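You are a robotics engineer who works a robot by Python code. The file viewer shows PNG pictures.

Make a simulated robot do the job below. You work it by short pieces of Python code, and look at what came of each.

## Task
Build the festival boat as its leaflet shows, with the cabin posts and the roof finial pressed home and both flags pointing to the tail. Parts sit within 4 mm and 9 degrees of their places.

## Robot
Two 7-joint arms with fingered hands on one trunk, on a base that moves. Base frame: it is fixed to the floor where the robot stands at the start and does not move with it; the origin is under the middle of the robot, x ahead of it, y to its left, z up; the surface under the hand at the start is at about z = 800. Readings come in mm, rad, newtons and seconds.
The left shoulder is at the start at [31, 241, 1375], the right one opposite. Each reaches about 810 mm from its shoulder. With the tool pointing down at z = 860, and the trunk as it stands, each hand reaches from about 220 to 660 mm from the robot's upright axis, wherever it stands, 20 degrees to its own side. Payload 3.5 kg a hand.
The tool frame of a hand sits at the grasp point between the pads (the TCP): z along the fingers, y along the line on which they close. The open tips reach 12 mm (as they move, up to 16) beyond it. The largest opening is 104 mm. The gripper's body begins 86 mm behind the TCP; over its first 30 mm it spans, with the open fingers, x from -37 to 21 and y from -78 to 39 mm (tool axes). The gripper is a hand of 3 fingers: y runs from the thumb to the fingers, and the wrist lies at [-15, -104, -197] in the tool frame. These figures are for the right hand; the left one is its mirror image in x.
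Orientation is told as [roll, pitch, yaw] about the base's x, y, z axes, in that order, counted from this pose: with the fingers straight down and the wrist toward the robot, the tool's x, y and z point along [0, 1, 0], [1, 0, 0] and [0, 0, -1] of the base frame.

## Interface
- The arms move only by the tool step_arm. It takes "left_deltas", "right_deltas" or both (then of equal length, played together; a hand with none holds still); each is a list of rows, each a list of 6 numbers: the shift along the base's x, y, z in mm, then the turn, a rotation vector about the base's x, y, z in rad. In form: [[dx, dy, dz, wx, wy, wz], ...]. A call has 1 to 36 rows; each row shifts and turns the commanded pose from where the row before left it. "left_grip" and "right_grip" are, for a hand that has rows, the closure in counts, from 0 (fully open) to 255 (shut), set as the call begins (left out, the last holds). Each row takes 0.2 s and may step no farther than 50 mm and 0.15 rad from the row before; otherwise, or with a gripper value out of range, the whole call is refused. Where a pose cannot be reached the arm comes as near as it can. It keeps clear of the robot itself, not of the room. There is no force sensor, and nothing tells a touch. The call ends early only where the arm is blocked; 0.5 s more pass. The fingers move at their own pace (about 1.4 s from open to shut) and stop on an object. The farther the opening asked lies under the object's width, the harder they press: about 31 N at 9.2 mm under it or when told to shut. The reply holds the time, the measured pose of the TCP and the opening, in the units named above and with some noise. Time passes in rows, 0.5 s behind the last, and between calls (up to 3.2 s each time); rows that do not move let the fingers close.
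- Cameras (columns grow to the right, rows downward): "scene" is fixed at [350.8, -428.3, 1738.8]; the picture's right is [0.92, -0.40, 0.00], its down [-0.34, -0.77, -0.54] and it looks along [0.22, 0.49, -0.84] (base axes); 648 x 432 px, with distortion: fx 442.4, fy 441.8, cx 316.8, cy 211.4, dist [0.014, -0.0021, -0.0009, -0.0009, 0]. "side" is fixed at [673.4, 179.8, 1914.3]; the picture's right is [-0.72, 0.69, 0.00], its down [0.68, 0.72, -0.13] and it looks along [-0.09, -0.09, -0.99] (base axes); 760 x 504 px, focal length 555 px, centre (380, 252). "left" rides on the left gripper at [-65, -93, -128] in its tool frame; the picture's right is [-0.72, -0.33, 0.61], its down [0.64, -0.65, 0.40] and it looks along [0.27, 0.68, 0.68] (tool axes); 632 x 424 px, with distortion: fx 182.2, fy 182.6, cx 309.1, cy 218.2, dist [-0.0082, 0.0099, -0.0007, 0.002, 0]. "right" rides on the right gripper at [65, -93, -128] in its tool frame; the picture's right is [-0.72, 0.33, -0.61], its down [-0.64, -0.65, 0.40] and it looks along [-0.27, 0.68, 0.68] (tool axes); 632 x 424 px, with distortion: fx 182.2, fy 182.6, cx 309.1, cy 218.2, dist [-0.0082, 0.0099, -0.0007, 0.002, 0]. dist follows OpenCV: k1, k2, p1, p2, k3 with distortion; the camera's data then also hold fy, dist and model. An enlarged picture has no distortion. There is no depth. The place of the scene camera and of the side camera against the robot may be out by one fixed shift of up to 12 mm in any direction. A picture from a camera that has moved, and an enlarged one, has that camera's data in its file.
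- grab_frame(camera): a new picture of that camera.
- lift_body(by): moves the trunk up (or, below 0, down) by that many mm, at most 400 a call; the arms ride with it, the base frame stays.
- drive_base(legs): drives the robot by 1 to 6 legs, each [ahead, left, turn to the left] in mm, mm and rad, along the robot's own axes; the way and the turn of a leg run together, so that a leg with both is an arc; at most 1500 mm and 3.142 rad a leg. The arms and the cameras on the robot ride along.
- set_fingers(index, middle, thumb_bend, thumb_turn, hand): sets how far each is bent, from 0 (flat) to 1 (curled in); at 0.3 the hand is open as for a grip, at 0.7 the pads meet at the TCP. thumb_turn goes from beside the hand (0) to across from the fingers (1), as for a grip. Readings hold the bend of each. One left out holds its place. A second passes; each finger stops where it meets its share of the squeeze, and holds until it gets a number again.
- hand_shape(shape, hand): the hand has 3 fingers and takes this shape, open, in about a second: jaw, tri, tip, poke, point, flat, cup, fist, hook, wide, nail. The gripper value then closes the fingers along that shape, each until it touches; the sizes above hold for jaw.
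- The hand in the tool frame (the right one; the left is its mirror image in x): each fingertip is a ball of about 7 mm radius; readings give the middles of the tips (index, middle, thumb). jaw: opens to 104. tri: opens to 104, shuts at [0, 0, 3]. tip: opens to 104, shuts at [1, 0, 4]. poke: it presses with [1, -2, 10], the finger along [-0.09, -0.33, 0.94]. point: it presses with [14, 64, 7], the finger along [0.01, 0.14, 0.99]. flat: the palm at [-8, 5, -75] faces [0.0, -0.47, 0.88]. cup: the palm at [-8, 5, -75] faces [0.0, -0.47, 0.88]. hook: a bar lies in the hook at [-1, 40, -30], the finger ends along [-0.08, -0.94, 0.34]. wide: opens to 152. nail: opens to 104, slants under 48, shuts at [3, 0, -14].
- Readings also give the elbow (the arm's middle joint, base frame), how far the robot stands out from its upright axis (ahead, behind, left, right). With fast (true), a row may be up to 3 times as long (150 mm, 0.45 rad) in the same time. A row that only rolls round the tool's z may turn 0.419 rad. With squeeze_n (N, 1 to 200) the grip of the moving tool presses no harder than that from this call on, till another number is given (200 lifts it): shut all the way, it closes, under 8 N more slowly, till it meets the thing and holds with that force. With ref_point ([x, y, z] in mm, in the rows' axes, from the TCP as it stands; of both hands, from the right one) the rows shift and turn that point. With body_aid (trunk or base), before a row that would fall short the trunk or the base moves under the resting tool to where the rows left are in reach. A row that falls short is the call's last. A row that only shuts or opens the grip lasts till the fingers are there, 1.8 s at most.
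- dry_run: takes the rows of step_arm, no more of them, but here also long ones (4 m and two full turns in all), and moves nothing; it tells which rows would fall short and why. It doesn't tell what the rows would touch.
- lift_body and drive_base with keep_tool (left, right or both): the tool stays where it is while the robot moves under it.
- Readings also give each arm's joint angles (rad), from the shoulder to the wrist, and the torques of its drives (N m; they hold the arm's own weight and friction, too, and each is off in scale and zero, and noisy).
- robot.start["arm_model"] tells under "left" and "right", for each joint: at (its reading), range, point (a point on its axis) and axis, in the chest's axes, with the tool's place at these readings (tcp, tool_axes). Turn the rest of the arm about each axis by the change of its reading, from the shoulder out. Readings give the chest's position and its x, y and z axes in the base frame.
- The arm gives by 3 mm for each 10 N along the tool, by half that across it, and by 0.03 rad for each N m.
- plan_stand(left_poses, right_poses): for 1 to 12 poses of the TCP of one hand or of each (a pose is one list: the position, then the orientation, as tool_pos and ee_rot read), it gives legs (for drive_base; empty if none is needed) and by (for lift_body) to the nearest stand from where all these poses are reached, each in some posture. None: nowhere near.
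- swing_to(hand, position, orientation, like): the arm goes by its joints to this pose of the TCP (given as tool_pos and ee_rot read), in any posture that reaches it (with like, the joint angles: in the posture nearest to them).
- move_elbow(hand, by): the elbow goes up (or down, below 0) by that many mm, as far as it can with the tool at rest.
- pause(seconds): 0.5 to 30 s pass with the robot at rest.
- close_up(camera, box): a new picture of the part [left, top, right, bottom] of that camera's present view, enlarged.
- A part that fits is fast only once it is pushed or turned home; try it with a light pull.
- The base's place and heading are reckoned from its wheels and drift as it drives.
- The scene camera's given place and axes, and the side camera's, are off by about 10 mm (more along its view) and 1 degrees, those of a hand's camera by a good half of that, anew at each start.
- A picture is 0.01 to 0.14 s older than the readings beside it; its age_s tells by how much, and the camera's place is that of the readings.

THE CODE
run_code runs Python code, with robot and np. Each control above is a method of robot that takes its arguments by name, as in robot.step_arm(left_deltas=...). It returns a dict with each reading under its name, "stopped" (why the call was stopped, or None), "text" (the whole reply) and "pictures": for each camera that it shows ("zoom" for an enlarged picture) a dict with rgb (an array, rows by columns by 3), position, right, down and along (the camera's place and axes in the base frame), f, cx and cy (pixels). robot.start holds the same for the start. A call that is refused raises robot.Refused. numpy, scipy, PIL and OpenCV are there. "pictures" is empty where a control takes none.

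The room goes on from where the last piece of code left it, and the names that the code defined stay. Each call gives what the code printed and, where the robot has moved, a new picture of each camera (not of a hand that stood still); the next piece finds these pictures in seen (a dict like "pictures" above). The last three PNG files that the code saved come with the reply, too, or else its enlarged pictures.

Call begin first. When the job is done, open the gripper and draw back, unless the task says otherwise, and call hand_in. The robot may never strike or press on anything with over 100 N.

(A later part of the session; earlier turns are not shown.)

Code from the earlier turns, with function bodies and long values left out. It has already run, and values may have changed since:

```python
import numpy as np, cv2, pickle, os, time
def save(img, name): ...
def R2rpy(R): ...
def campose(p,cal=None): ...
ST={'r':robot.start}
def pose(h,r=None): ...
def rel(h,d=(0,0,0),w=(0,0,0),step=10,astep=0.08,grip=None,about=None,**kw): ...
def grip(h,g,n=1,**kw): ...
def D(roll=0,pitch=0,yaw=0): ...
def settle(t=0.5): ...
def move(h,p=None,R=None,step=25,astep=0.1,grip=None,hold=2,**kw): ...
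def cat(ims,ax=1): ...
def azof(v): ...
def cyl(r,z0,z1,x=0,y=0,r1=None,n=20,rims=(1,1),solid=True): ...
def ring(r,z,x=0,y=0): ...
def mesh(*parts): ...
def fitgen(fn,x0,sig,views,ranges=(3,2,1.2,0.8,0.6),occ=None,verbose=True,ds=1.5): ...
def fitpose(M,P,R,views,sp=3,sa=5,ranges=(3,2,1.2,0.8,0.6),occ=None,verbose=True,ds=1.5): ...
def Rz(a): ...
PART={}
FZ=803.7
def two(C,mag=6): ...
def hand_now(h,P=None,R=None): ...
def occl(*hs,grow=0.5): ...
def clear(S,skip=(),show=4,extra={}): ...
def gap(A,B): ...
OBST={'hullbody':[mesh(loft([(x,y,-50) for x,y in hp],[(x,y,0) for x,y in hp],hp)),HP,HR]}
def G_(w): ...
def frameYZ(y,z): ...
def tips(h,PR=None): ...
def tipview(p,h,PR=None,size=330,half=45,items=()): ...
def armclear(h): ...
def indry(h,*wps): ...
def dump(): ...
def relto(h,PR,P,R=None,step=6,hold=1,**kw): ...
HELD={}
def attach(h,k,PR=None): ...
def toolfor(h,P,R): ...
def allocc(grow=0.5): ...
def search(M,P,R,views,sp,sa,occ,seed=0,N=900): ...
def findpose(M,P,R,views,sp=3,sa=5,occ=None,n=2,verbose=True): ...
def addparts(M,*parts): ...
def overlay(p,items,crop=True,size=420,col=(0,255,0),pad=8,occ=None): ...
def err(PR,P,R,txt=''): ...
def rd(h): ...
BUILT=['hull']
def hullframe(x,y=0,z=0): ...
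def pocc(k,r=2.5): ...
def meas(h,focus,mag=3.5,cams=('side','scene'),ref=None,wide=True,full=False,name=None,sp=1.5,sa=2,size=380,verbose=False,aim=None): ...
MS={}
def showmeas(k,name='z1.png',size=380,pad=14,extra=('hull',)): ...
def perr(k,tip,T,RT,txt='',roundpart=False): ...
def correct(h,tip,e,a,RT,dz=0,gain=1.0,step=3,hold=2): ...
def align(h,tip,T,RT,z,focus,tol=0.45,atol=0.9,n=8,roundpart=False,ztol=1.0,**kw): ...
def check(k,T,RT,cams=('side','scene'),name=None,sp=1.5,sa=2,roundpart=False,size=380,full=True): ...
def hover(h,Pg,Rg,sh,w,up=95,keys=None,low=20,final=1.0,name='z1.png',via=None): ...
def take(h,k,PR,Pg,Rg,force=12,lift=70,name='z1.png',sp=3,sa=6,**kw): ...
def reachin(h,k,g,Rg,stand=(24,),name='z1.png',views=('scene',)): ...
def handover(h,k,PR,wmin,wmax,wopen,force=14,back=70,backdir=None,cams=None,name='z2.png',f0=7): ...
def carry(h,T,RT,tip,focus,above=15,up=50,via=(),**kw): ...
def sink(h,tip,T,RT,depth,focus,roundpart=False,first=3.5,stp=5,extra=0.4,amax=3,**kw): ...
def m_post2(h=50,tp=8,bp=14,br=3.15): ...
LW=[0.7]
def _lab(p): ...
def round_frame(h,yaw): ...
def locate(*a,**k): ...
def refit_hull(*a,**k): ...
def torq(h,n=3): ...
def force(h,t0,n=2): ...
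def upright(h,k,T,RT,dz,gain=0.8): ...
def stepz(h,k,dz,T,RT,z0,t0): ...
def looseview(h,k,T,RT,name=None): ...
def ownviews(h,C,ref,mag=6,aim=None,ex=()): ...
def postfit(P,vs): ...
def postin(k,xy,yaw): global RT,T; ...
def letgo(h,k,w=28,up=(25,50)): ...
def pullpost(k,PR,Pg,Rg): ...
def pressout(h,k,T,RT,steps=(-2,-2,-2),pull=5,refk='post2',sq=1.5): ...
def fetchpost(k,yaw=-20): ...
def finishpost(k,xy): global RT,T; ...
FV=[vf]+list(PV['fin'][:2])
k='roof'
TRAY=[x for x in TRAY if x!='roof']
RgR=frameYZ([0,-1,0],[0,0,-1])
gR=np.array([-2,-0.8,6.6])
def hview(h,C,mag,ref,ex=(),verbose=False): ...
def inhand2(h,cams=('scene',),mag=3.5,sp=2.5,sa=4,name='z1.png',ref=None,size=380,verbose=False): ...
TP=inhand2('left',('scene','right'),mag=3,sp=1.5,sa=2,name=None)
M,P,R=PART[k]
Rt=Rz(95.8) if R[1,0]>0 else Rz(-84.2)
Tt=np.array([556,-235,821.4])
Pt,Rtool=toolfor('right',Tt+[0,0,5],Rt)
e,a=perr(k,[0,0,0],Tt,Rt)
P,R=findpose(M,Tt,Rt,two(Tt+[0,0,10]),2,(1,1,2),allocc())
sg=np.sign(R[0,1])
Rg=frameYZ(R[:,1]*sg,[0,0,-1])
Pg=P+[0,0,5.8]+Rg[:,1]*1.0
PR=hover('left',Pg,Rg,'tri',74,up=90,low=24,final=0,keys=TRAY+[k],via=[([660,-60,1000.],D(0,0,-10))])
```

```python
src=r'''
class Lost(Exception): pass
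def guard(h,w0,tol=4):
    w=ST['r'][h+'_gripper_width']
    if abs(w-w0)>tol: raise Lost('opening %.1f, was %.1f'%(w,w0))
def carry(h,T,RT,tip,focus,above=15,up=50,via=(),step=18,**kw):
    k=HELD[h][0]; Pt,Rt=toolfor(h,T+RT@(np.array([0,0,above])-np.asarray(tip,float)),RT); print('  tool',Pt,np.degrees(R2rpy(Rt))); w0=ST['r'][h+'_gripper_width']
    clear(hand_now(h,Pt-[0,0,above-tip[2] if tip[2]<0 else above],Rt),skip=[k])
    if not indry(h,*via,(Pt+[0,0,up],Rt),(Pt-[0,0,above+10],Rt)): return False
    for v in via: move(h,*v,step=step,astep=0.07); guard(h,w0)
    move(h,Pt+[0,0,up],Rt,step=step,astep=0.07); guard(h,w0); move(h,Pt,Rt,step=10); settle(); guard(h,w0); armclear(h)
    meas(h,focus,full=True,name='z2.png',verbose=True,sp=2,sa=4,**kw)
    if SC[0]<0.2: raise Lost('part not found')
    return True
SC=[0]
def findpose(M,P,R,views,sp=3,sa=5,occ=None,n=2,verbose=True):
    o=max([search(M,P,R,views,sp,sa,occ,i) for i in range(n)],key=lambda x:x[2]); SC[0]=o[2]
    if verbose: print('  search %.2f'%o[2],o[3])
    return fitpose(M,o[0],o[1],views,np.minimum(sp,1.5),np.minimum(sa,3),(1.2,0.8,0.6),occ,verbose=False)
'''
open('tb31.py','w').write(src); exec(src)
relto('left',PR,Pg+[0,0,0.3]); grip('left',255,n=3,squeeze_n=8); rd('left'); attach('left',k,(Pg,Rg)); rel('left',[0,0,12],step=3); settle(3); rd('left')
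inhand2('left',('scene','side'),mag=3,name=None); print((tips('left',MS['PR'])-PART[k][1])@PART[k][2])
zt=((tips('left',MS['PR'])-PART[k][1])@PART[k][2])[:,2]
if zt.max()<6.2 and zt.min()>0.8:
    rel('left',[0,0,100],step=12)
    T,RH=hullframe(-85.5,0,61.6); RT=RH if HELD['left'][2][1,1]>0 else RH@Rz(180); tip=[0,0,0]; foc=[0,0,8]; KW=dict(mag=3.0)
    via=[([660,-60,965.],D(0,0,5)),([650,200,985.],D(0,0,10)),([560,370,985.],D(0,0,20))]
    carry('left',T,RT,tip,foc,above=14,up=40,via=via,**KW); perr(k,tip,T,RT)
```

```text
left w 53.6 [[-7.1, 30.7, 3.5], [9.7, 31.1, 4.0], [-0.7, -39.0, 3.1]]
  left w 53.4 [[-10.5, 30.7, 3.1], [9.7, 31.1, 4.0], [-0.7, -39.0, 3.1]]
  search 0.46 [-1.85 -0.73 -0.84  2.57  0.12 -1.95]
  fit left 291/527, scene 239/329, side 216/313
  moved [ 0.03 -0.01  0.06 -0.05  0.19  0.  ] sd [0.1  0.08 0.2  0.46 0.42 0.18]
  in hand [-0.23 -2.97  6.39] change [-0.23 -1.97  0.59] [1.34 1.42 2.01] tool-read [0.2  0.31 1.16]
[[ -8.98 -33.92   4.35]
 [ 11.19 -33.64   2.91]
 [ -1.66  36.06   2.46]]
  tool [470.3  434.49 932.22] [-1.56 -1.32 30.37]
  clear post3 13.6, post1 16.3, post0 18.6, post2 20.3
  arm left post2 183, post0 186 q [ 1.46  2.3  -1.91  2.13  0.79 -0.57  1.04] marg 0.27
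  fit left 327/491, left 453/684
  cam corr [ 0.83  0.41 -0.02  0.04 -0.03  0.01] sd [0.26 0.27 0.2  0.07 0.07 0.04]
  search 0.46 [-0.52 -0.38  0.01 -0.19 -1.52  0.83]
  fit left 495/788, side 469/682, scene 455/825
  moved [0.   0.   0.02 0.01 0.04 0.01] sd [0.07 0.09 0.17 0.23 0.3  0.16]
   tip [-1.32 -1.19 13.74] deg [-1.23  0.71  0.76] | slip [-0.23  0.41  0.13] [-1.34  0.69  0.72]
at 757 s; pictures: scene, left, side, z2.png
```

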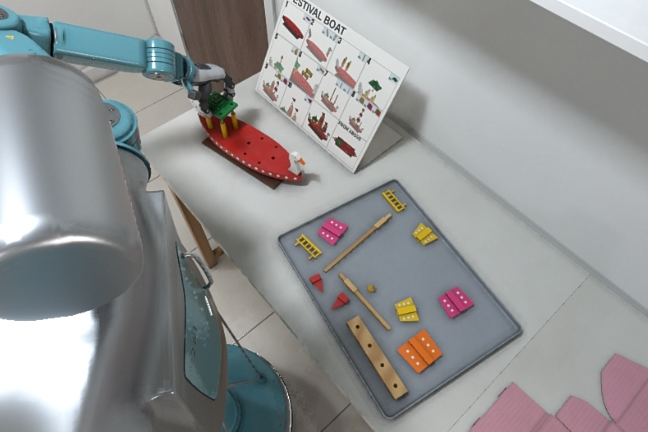

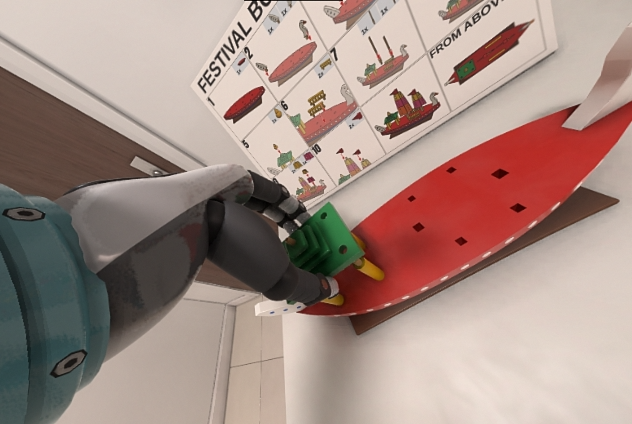

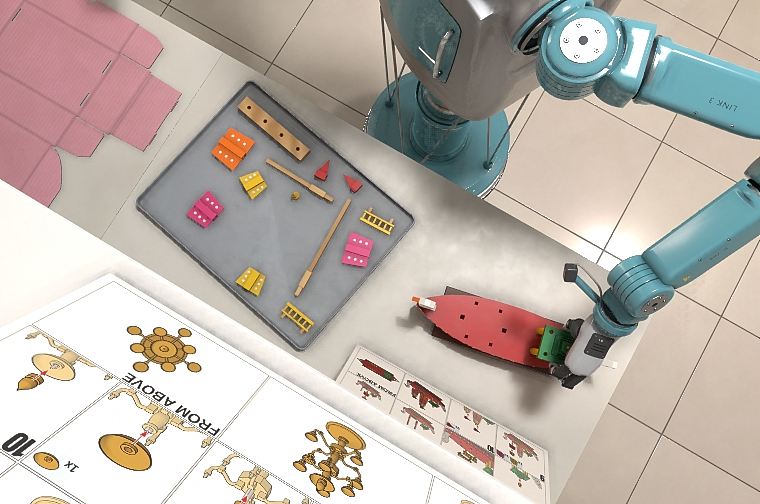

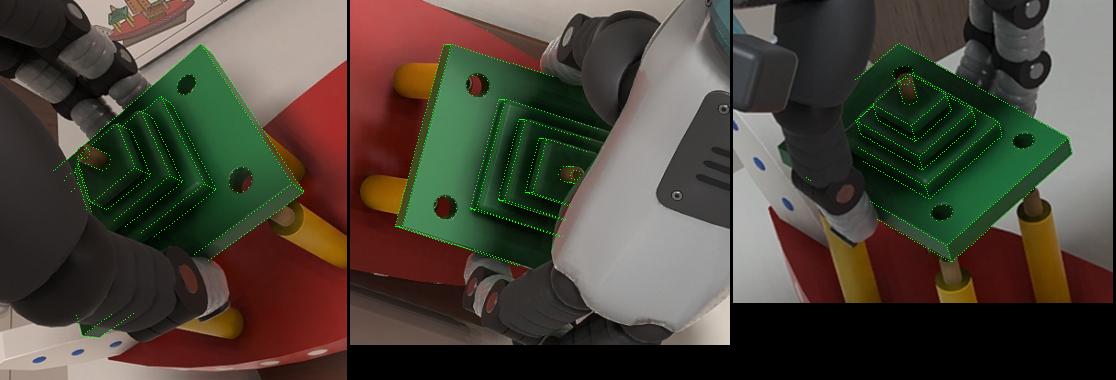

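```python
if align('left',tip,T,RT,2.2,foc,tol=0.55,atol=0.8,**KW):
    ok=sink('left',tip,T,RT,9.7,foc,stp=3.5,**KW); print(ok)
showmeas('roof')
```

```text
0 tip [-1.32 -1.19 13.74] deg [-1.23  0.71  0.76] | slip [-0.23  0.41  0.13] [-1.34  0.69  0.72]
  1 tip [0.31 0.38 2.09] deg [-0.15  0.28  0.27] | slip [ 0.02 -0.1  -0.21] [0.01 0.14 0.02]
  start tip [0.31 0.38 2.09] deg [-0.15  0.28  0.27] | slip [ 0.02 -0.1  -0.21] [0.01 0.14 0.02]
  down 4.4 of 4.1 tip [-0.3   0.52 -2.31] deg [ 0.09 -0.41  0.24] | slip [0.06 0.2  0.38] [ 0.14 -0.73 -0.05]
  down 3.4 of 3.5 tip [ 0.43  0.53 -5.68] deg [ 0.08 -0.83  0.14] | slip [-0.03 -0.15 -0.06] [ 0.02 -0.42 -0.03]
  down 3.5 of 3.5 tip [ 0.13  0.54 -9.2 ] deg [ 0.16 -0.38  0.23] | slip [0.04 0.13 0.16] [0.07 0.42 0.07]
  down 0.5 of 0.9 tip [ 0.14  0.46 -9.71] deg [ 0.04 -0.18  0.14] | slip [ 0.06 -0.19 -0.  ] [-0.04  0.27 -0.14]
True
at 763 s; pictures: scene, left, side, z1.png
```

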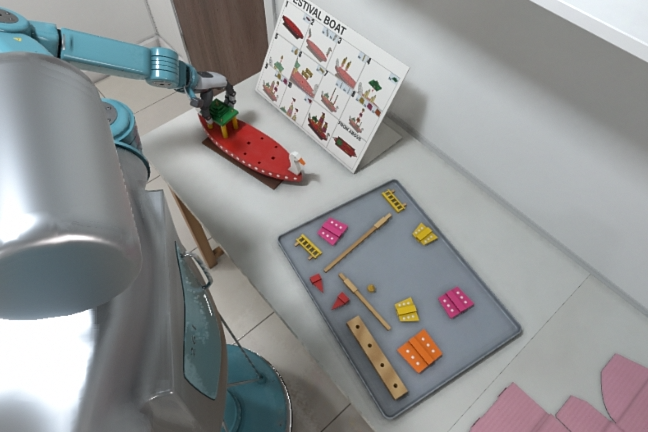

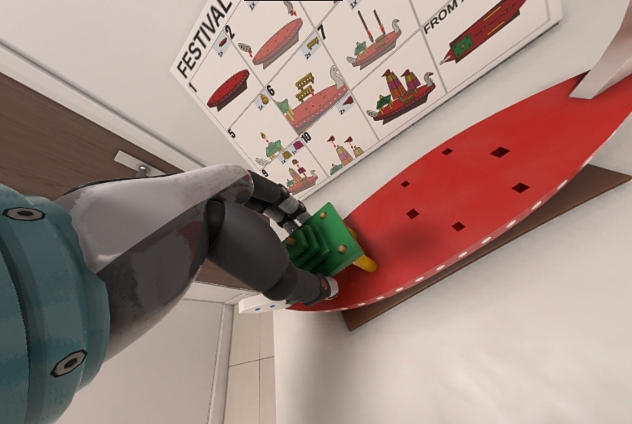

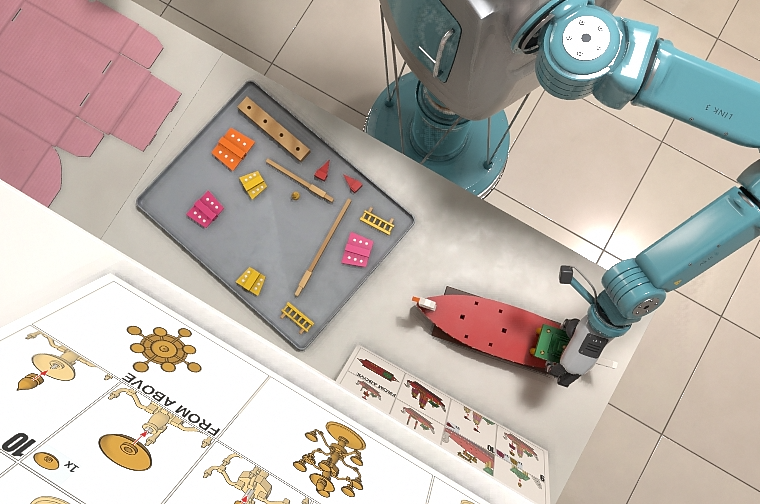

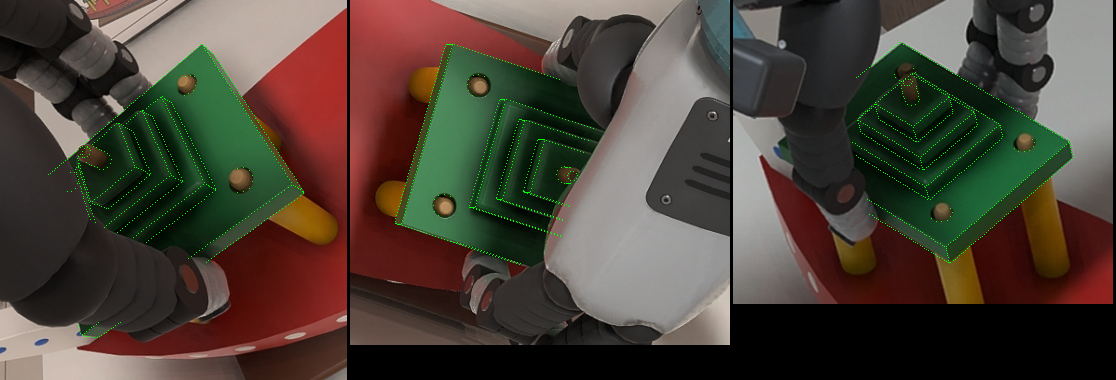

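```python
letgo('left',k,w=78,up=(25,45)); T,RH=hullframe(-85.5,0,51.9); check('roof',T,RH if PART['roof'][2][:,0]@RH[:,0]>0 else RH@Rz(180),cams=('side','scene','left'),name='z2.png'); BUILT.append('roof'); dump()
src=r'''
def m_fin(r0,z1,r1,z2,r2,z3,r3,z4,r4,z5):
    return mesh(cyl(r0,0,z1,r1=r1,n=16,rims=(1,0)),cyl(r1,z1,z2,r1=r2,n=16,rims=(0,1)),cyl(r2,z2,z3,r1=r3,n=16,rims=(0,0)),cyl(r3,z3,z4,r1=r4,n=16,rims=(0,1)),cyl(r4,z4,z5,r1=0.9,n=16,rims=(0,1)))
'''
open('tb32.py','w').write(src); exec(src)
LW[0]=0.4; s0=np.array([5.5,5.8,8.6,11,7.9,14.5,4,16.7,5.8,26]); P0=np.array([620.2,-123,FZ]); FV2=FV+two(P0+[0,0,10])
P0,_=findpose(m_fin(*s0),P0,np.eye(3),FV2,(2,2,.1),0.01)
def fn(x):
    M=m_fin(*x[2:]); return M,M[0]+P0+[x[0],x[1],0]
x,sd=fitgen(fn,np.r_[0,0,s0],np.r_[1,1,np.ones(10)],FV2[:3],(1,0.6,0.4),ds=0.6); print(x)
PART['fin']=[fn(x)[0],P0+[x[0],x[1],0],np.eye(3)]; OBST.pop('finial0'); TRAY.append('fin'); save(cat([overlay(v,[PART['fin']],size=400,pad=4) for v in FV2[:3]]),'z1.png')
```

```text
hull moved [0.   0.03 0.  ] deg -0.04
  fit side 708/931, scene 689/983, left 585/973
  moved [-0.   -0.01 -0.    0.01 -0.04  0.  ] sd [0.05 0.08 0.13 0.17 0.22 0.13]
  roof origin tip [ 0.02  0.51 -0.03] deg [0.28 0.16 0.05] | slip
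  search 0.43 [ 0.38 -1.27 -0.06 -0.    0.    0.  ]
  fit left 138/195, side 122/160, scene 110/147
[ 0.03 -0.03  5.54  5.78  8.7  10.99  7.83 14.5   4.   16.54  5.71 25.91]
at 767 s; pictures: scene, left, side, z2.png, z1.png
```

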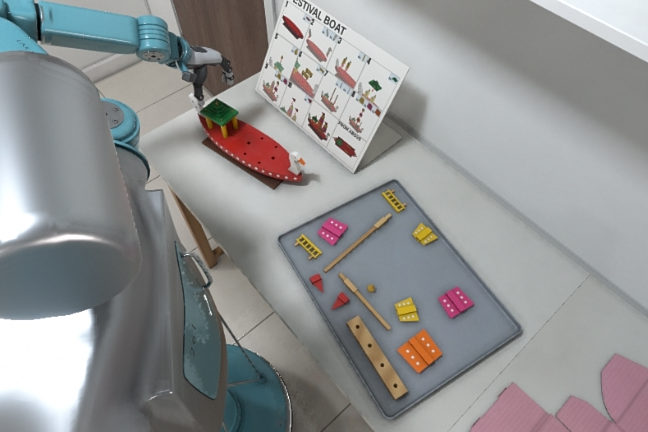

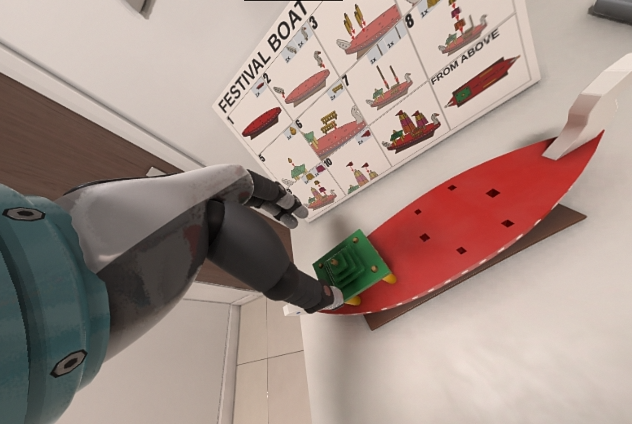

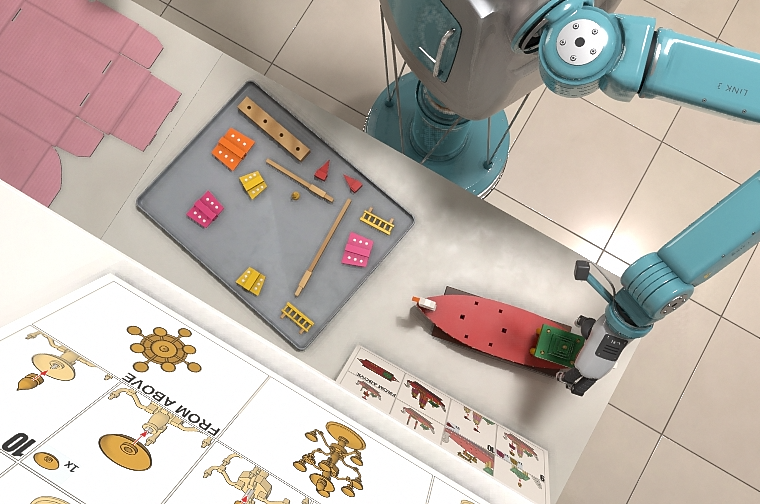

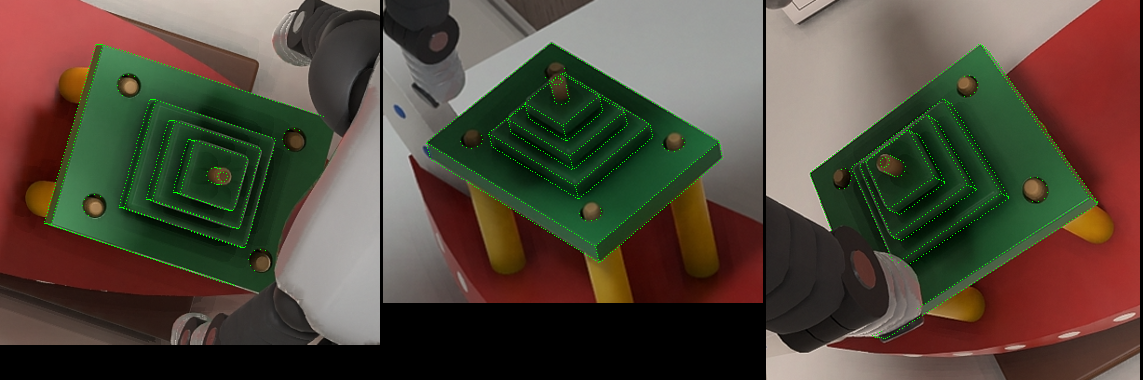

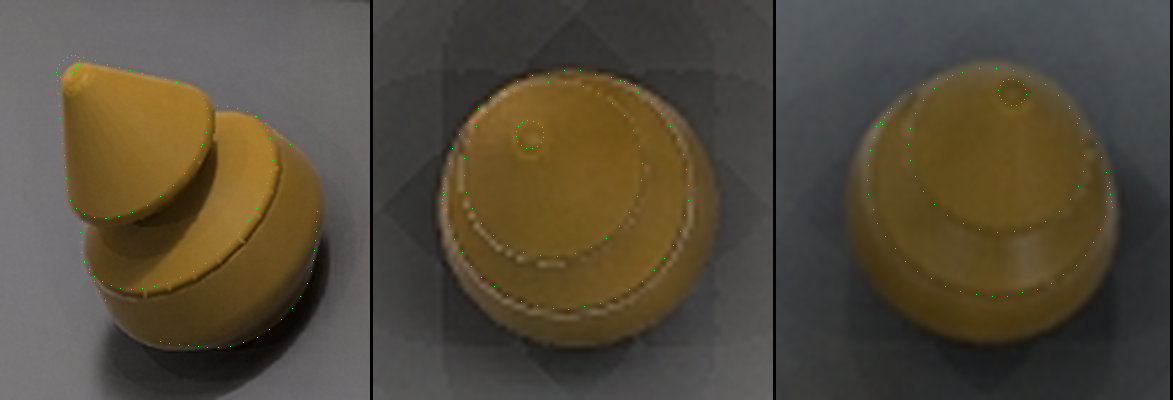

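```python
k='fin'; P=PART[k][1]; Rg=D(0,0,-45); Pg=P+[0,0,19.0]-Rg[:,1]*0.3
rel('left',[0,0,30])
via=[([560,370,1020.],D(0,0,10)),([650,200,1010.],D(0,0,-10)),([660,-40,970.],D(0,0,-30))]
PR=hover('left',Pg,Rg,'tri',28,up=70,low=24,final=0.3,via=via,name='z2.png')
if PR is not None and np.linalg.norm(PR[0]-Pg)<3:
    if np.linalg.norm(PR[0]-Pg)>0.7: relto('left',PR,Pg)
    grip('left',255,n=3,squeeze_n=7); rd('left'); attach('left',k,(Pg,Rg)); TRAY.remove(k); rel('left',[0,0,12],step=3); settle(1); rd('left')
    inhand2('left',('scene','side'),mag=6,sp=2,sa=(6,6,.1),name='z3.png'); print(HELD['left'][2][:,2]); settle(12); rd('left')
    inhand2('left',('scene','side'),mag=6,sp=2,sa=(6,6,.1)); print(HELD['left'][2][:,2])
```

```text
clear fin 7.4, mastS 8.4, table 11.5, YA 26.3
move off by [-1.32  2.05 -0.74] deg 0.3
move off by [3.09 0.08 1.51] deg 0.3
  arm left head 143, roof 196 q [ 1.13  0.7  -1.41  1.96  0.69 -1.04  0.77] marg 0.55
move off by [-2.61  1.3  -1.69] deg 0.4
    err [ -0.36  -1.77 -22.93] deg [-0.05 -0.28  0.06]
    err [ 0.09  1.08 -1.96] deg [0.13 0.01 0.03]
  arm left head 116, flagB 158 q [ 1.02  0.65 -1.47  1.82  0.55 -0.91  0.79] marg 0.69
  left w 6.2 [[-8.8, 7.0, 4.4], [8.6, 8.8, 4.1], [-0.1, -12.2, 1.5]]
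  left w 5.9 [[-8.8, 7.0, 4.4], [8.6, 8.8, 4.1], [-0.9, -11.4, 1.0]]
  search 0.29 [ 0.73  1.   -1.49  4.38  0.43 -0.02]
  fit left 40/55, scene 24/50
  moved [-0.02 -0.01  0.02 -0.12  0.16  0.01] sd [0.45 0.33 0.58 1.64 1.62 1.99]
  in hand [ 1.59 -0.59 20.32] change [ 1.59 -0.89  1.32] [3.59 2.16 0.04] tool-read [-0.13  0.26  0.63]
[-0.04  0.06 -1.  ]
  left w 5.8 [[-8.8, 7.0, 4.4], [9.6, 7.6, 4.2], [-0.9, -11.4, 1.0]]
  search 0.34 [-0.18 -0.22 -0.3  -0.03 -0.05  0.01]
  fit left 41/56, scene 24/52
  moved [-0.06  0.01  0.07 -0.05  0.14  0.  ] sd [0.45 0.32 0.55 1.55 1.66 1.99]
  in hand [ 1.14 -0.66 20.21] change [-0.45 -0.06 -0.11] [ 0.16 -0.5  -0.01] tool-read [-0.12  0.34  0.55]
[-0.03  0.07 -1.  ]
at 799 s; pictures: scene, left, side, z2.png, z3.png, z1.png
```

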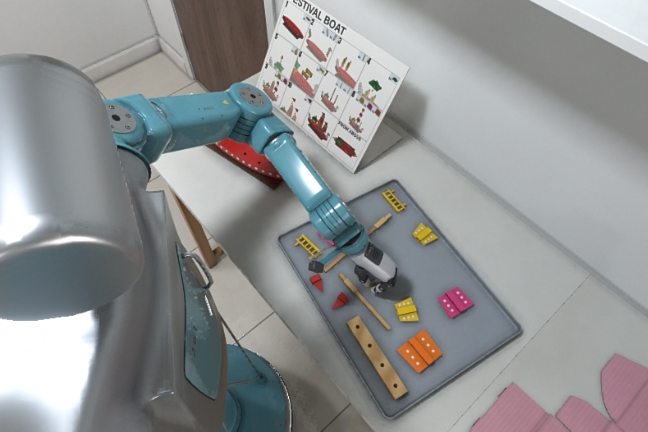

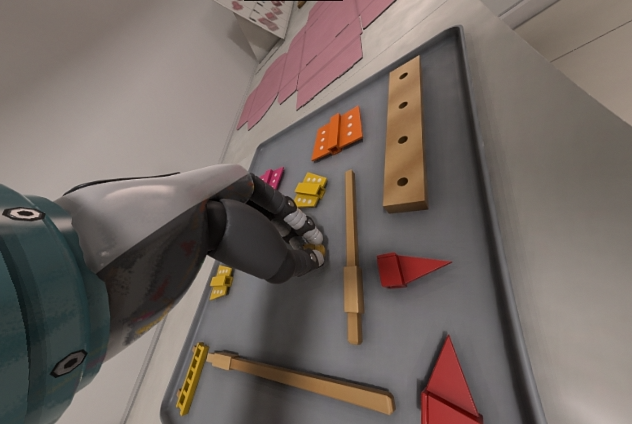

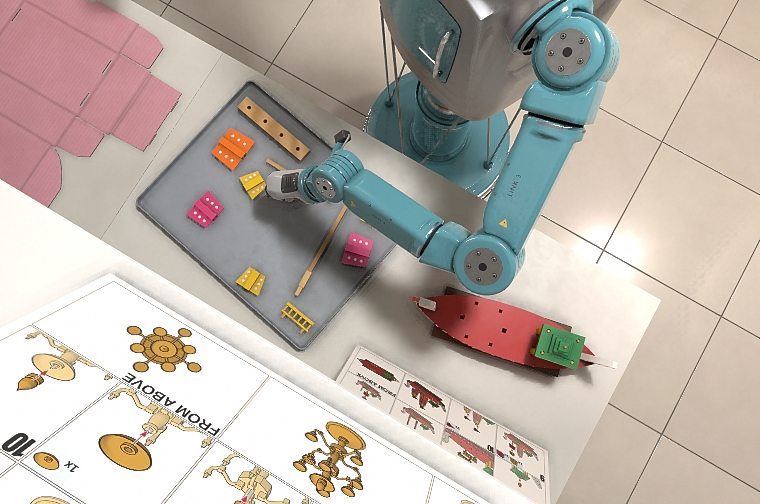

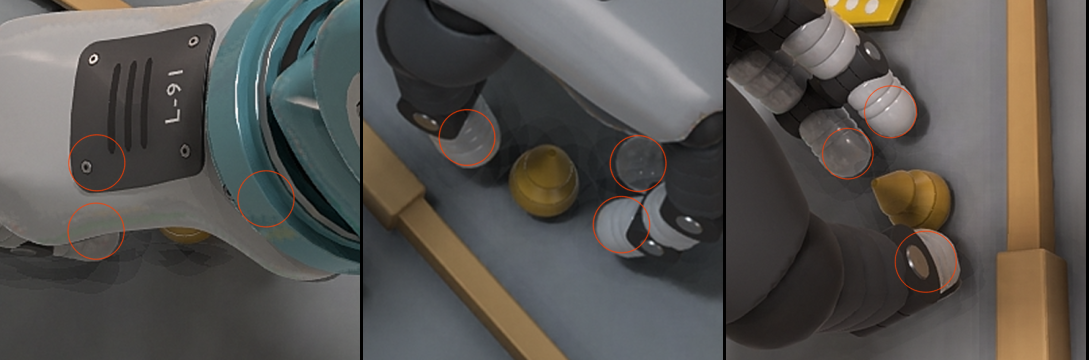

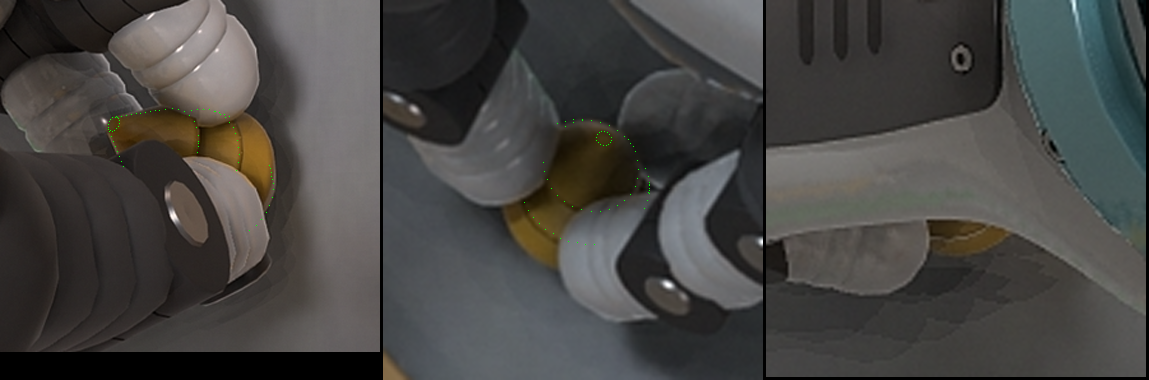

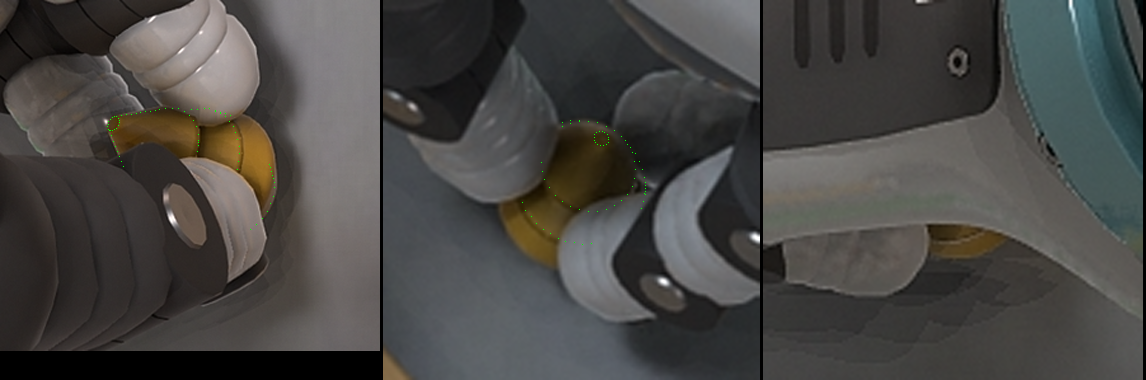

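```python
move('left',[640,-130,1000],D(0,0,-20),step=15); rd('left')
Rr=D(35,0,20); Pr=np.array([650,-290,940.]); print(gap(hand_now('right',Pr,Rr),hand_now('left')))
if indry('right',(Pr,Rr)): move('right',Pr,Rr); settle()
s=open('tb15.py').read().replace("def allocc(grow=-0.8): return occl(grow=grow)","OG=[-0.8]\ndef allocc(grow=None): return occl(grow=OG[0] if grow is None else grow)"); open('tb15.py','w').write(s); exec(s)
OG[0]=-1.8
inhand2('left',('right','scene','side'),mag=6,sp=1.5,sa=(4,4,.1),size=330); print(HELD['left'][2][:,2]); print(campose(MS['views'][1])[0]-PART[k][1])
```

```text
left w 5.9 [[-8.8, 7.0, 4.4], [9.6, 7.6, 4.2], [-0.9, -11.4, 1.0]]
122.26417283498859
  search 0.28 [-0.27  0.12 -0.26  0.46  1.05 -0.02]
  fit left 38/63, right 36/71, scene 26/65, side 9/14
  moved [-0.   -0.05  0.02 -0.1   0.06  0.01] sd [0.28 0.32 0.29 1.55 1.36 1.99]
  in hand [ 1.   -1.11 20.25] change [-0.14 -0.46  0.04] [ 1.24 -0.42  0.02] tool-read [ 0.05 -1.12  0.14]
[-0.02  0.09 -1.  ]
[ -71.78 -212.96  101.21]
at 806 s; pictures: scene, right, left, side, z1.png
```

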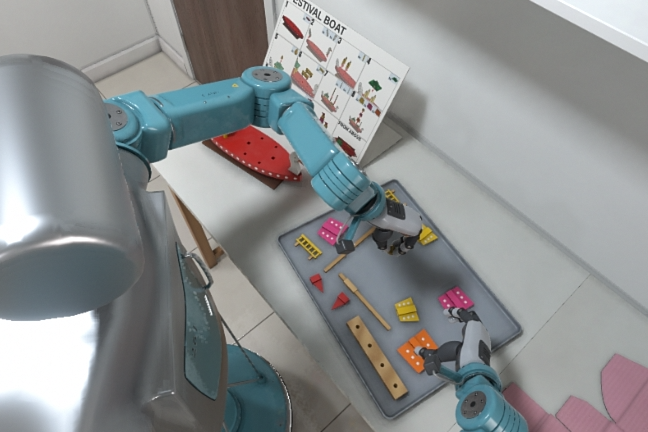

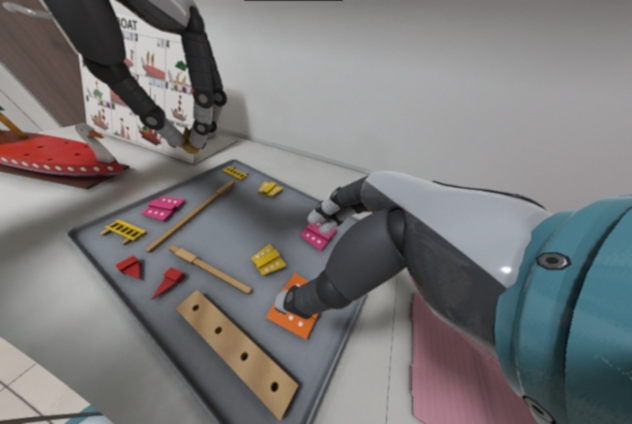

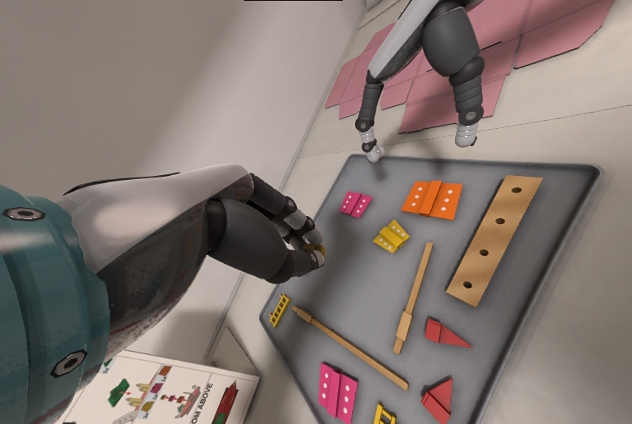

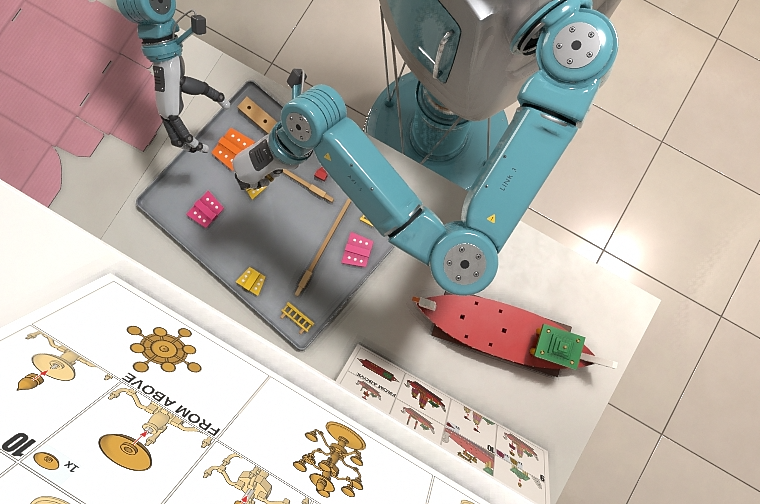

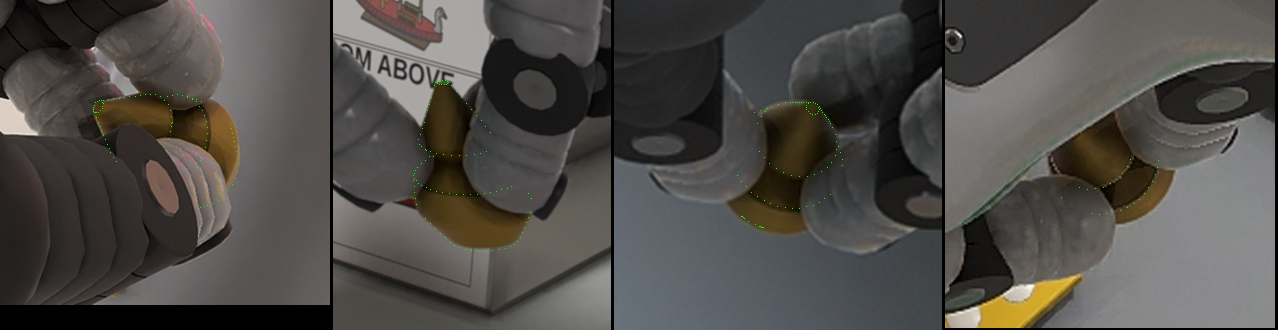

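```python
PART[k][0]=addparts(PART[k][0],ring(8.65,6.0))
move('right',[480,-600,1020],D(0,0,0))
T=PART['roof'][1]+PART['roof'][2]@[0,0,35]; RT=round_frame('left',-5); tip=[0,0,0]; foc=[0,0,8]; KW=dict(mag=6)
via=[([660,-40,1000.],D(0,0,-15)),([650,200,1010.],D(0,0,-10)),([560,370,1010.],D(0,0,-5))]
s=open('tb31.py').read().replace("meas(h,focus,full=True,name='z2.png',verbose=True,sp=2,sa=4,**kw)","meas(h,focus,**{**dict(full=True,name='z2.png',verbose=True,sp=2,sa=4),**kw})").replace("SC[0]<0.2","SC[0]<0.16"); open('tb31.py','w').write(s); exec(s)
if carry('left',T,RT,tip,foc,above=12,up=40,via=via,sp=1.2,sa=(2,2,.1),**KW):
    KW=dict(mag=6,sp=0.7,sa=(0.7,0.7,.1)); ok=align('left',tip,T,RT,1.8,foc,tol=0.45,atol=1.5,roundpart=True,**KW); showmeas(k)
```

```text
tool [467.1  432.2  969.33] [-1.25 -4.99 -4.95]
  clear roof 11.7, post1 40.0, post2 40.4, post0 41.7
move off by [-1.97 -1.58  0.74] deg 0.1
move off by [-2.14 -0.41  2.24] deg 0.5
move off by [ 2.69 -0.28 -0.69] deg 0.4
  arm left roof 203, post2 212 q [ 1.5   2.38 -1.82  1.94  2.02 -0.53 -0.65] marg 0.18
  fit left 405/517, left 815/1403
  cam corr [-0.78  0.22  0.1   0.03  0.08 -0.03] sd [0.25 0.28 0.28 0.07 0.07 0.04]
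  search 0.28 [ 0.06 -0.26 -0.17 -1.87 -1.67 -0.  ]
  fit left 63/102, side 17/39, scene 52/117
  moved [-0.02  0.    0.01 -0.09  0.17 -0.  ] sd [0.24 0.3  0.33 1.28 1.2  0.1 ]
  0 tip [-1.09 -0.05 11.82] deg [-2.26  0.27  0.  ] | slip [-0.23 -0.7  -0.11] [-2.47  0.46  0.01]
  1 tip [0.56 0.11 1.81] deg [ 0.06  0.09 -0.  ] | slip [-0.01 -0.11 -0.03] [0.01 0.02 0.  ]
  2 tip [0.63 0.14 2.  ] deg [ 0.07  0.09 -0.  ] | slip [ 0.01  0.01 -0.01] [0.   0.03 0.  ]
  3 tip [ 0.2  -0.34  1.6 ] deg [ 0.01  0.13 -0.  ] | slip [-0.09  0.07  0.05] [-0.02 -0.01 -0.  ]
at 823 s; pictures: scene, right, left, side, z2.png, z1.png
```

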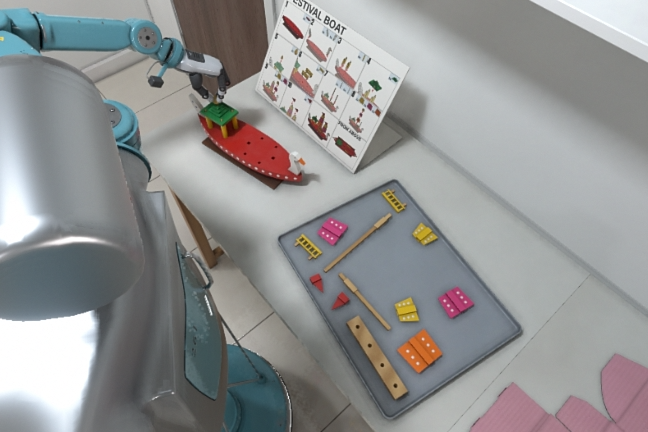

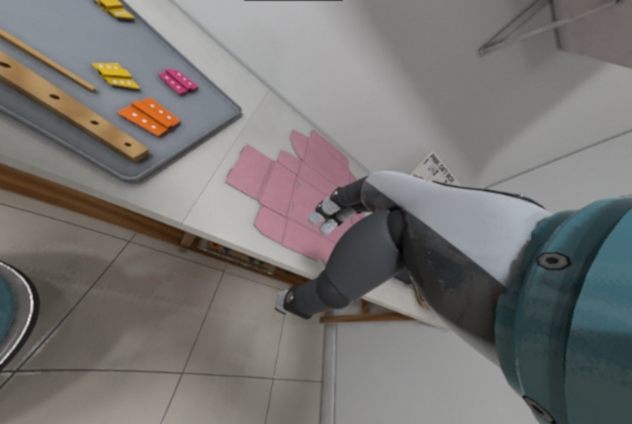

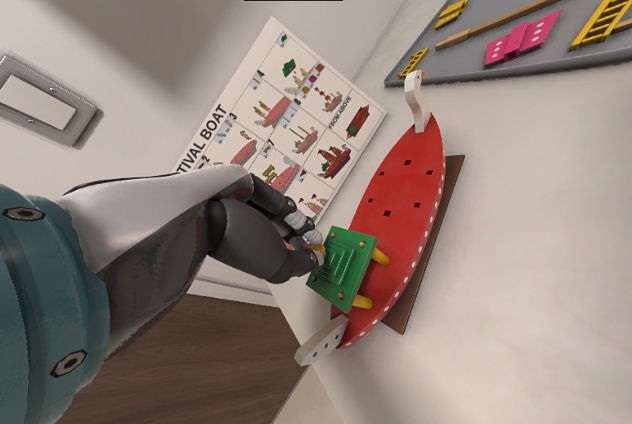

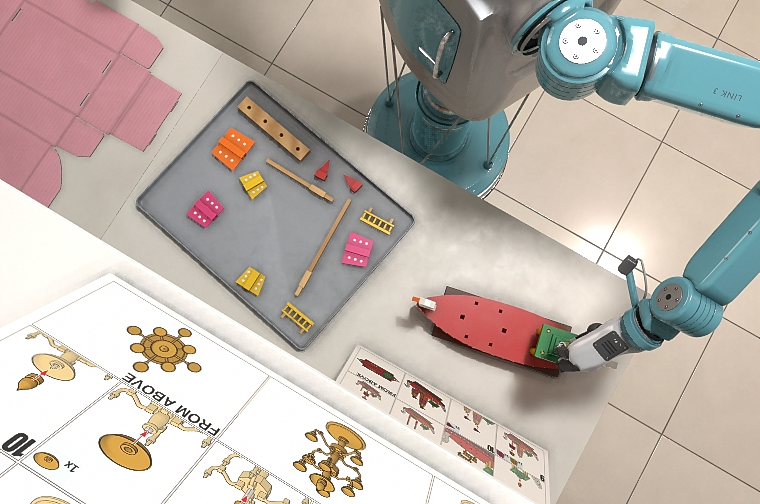

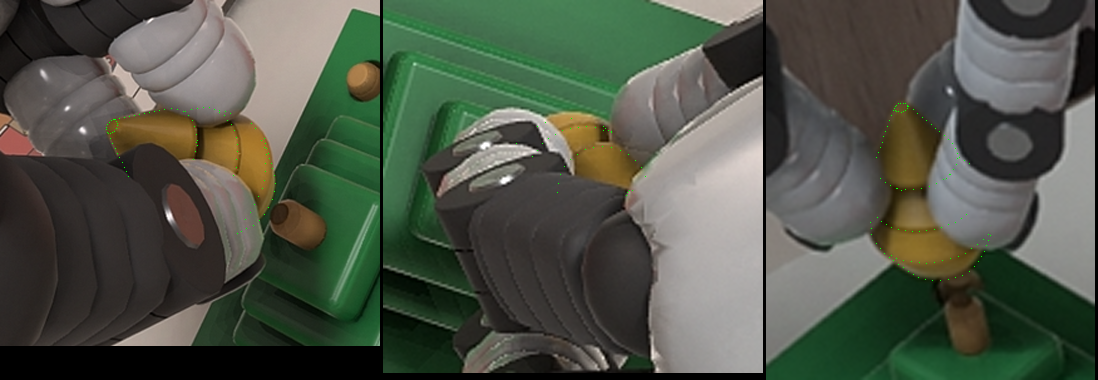

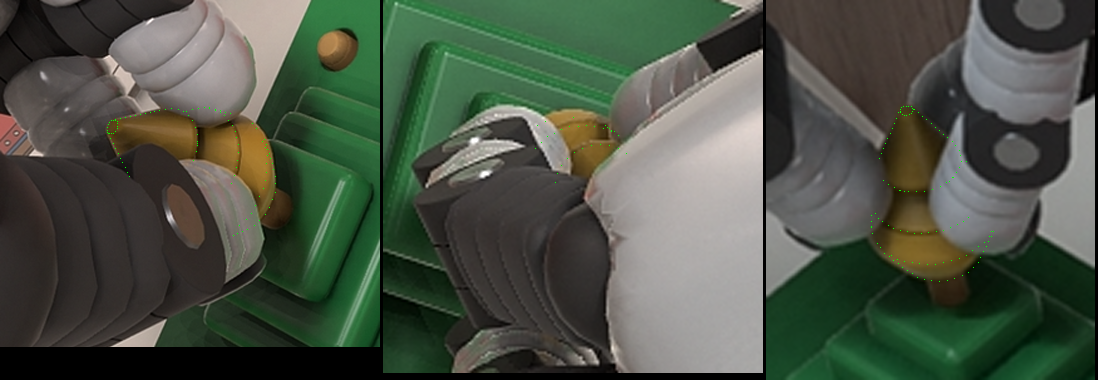

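```python
KW=dict(mag=6,sp=1.0,sa=(1.5,1.5,.1))
ok=sink('left',tip,T,RT,8,foc,roundpart=True,stp=2.5,amax=5,**KW); print(ok); rd('left'); showmeas(k)
```

```text
start tip [ 0.2  -0.34  1.6 ] deg [ 0.01  0.13 -0.  ] | slip [-0.09  0.07  0.05] [-0.02 -0.01 -0.  ]
  down 3.3 of 3.6 tip [-0.35 -0.16 -1.71] deg [ 0.06  0.05 -0.  ] | slip [ 0.   -0.09 -0.04] [-0.    0.07 -0.  ]
  down 2.0 of 2.0 tip [ 0.8   0.18 -3.72] deg [ 0.04  0.3  -0.  ] | slip [ 0.14  0.01 -0.11] [0.03 0.1  0.  ]
  down 2.5 of 2.5 tip [ 0.47  0.24 -6.23] deg [-0.06  0.17  0.  ] | slip [-0.01 -0.01 -0.03] [-0.04  0.03 -0.  ]
  down 0.7 of 2.2 tip [ 0.28 -0.06 -6.94] deg [-0.07  0.11  0.  ] | slip [-0.24  0.22  0.11] [-0.04 -0.03 -0.  ]
  down -0.1 of 0.7 tip [ 0.01 -0.24 -6.84] deg [-0.15  0.26  0.  ] | slip [ 0.26 -0.04  0.21] [-0.1   0.13 -0.  ]
  down -0.0 of 0.7 tip [ 0.08 -0.28 -6.81] deg [-0.25  0.28  0.  ] | slip [ 0.08 -0.09  0.03] [-0.09  0.03 -0.  ]
  hung up
False
  left w 4.9 [[-9.2, 5.6, 3.8], [8.7, 8.0, 2.3], [0.0, -10.5, 3.0]]
at 829 s; pictures: scene, left, side, z1.png
```

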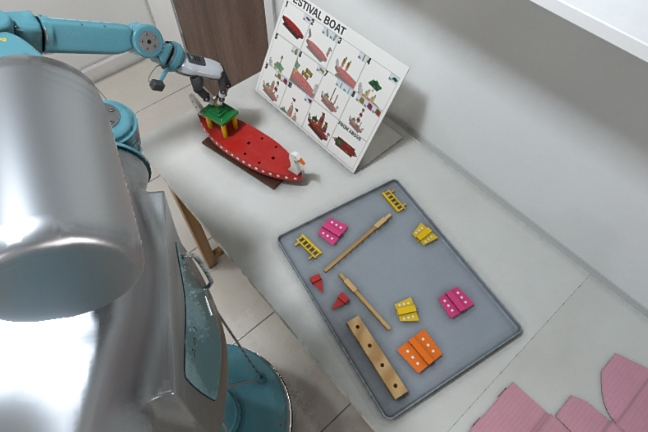

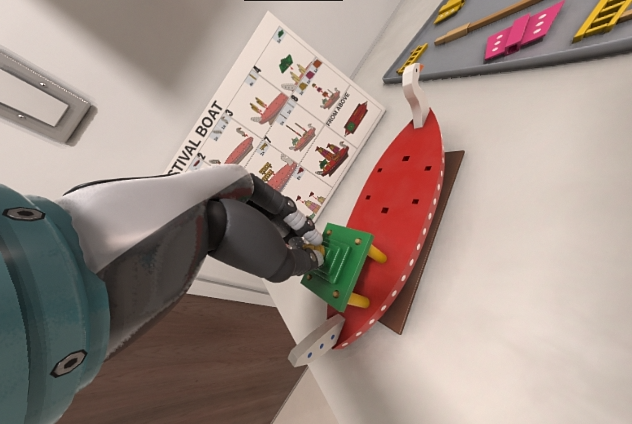

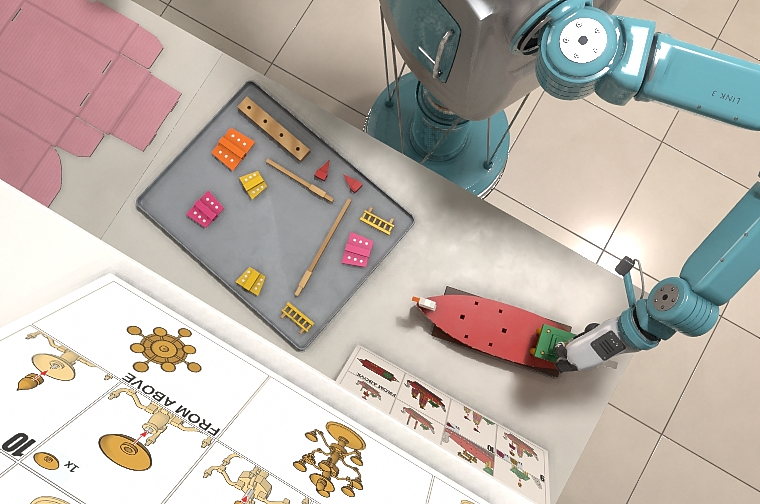

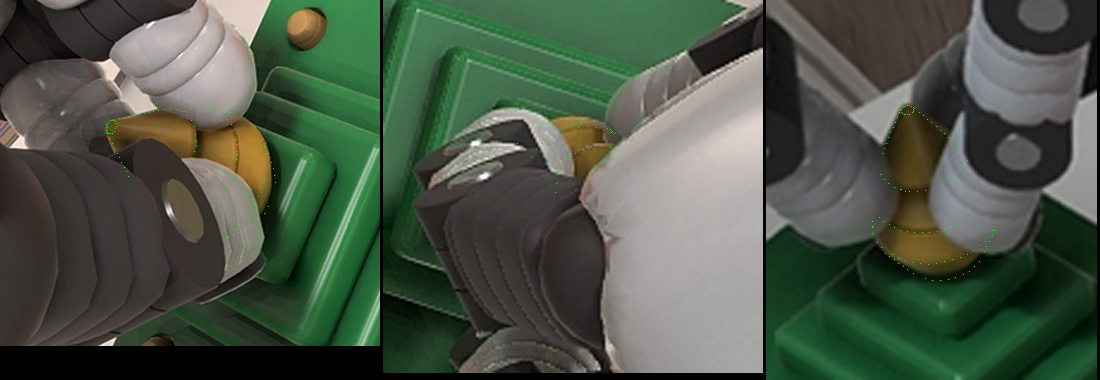

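```python
grip('left',255,n=2,squeeze_n=12); t0=torq('left'); z0=pose('left')[0][2]
for dz in(-1.5,-1.5,-1.5):
    rel('left',[0,0,dz],step=1); settle(); meas('left',foc,**KW); perr(k,tip,T,RT,'tool dz %.1f'%(pose('left')[0][2]-z0),True); print('    F',force('left',t0)); rd('left')
showmeas(k)
```

```text
tool dz -0.3 tip [ 0.31 -0.14 -7.02] deg [-0.    0.14  0.  ] | slip [-0.11 -0.5  -0.09] [0.21 0.16 0.  ]
    F [-0.45 -1.01 -4.2 ]
  left w 5.0 [[-9.2, 5.6, 3.8], [8.7, 8.0, 2.3], [0.2, -11.2, 3.1]]
  tool dz -0.4 tip [ 0.17 -0.2  -7.08] deg [-0.03  0.21  0.  ] | slip [-0.05 -0.07  0.09] [0.   0.15 0.  ]
    F [-0.08 -0.66 -6.37]
  left w 4.3 [[-9.2, 5.6, 3.8], [8.7, 8.0, 2.3], [0.5, -9.9, 2.4]]
  tool dz -0.4 tip [ 0.04 -0.39 -7.03] deg [-0.24  0.41  0.  ] | slip [0.27 0.12 0.13] [-0.15  0.14 -0.  ]
    F [ 0.91  0.31 -8.77]
  left w 4.3 [[-9.2, 5.6, 3.8], [8.7, 8.0, 2.3], [0.5, -11.3, 2.8]]
at 835 s; pictures: scene, side, z1.png
```

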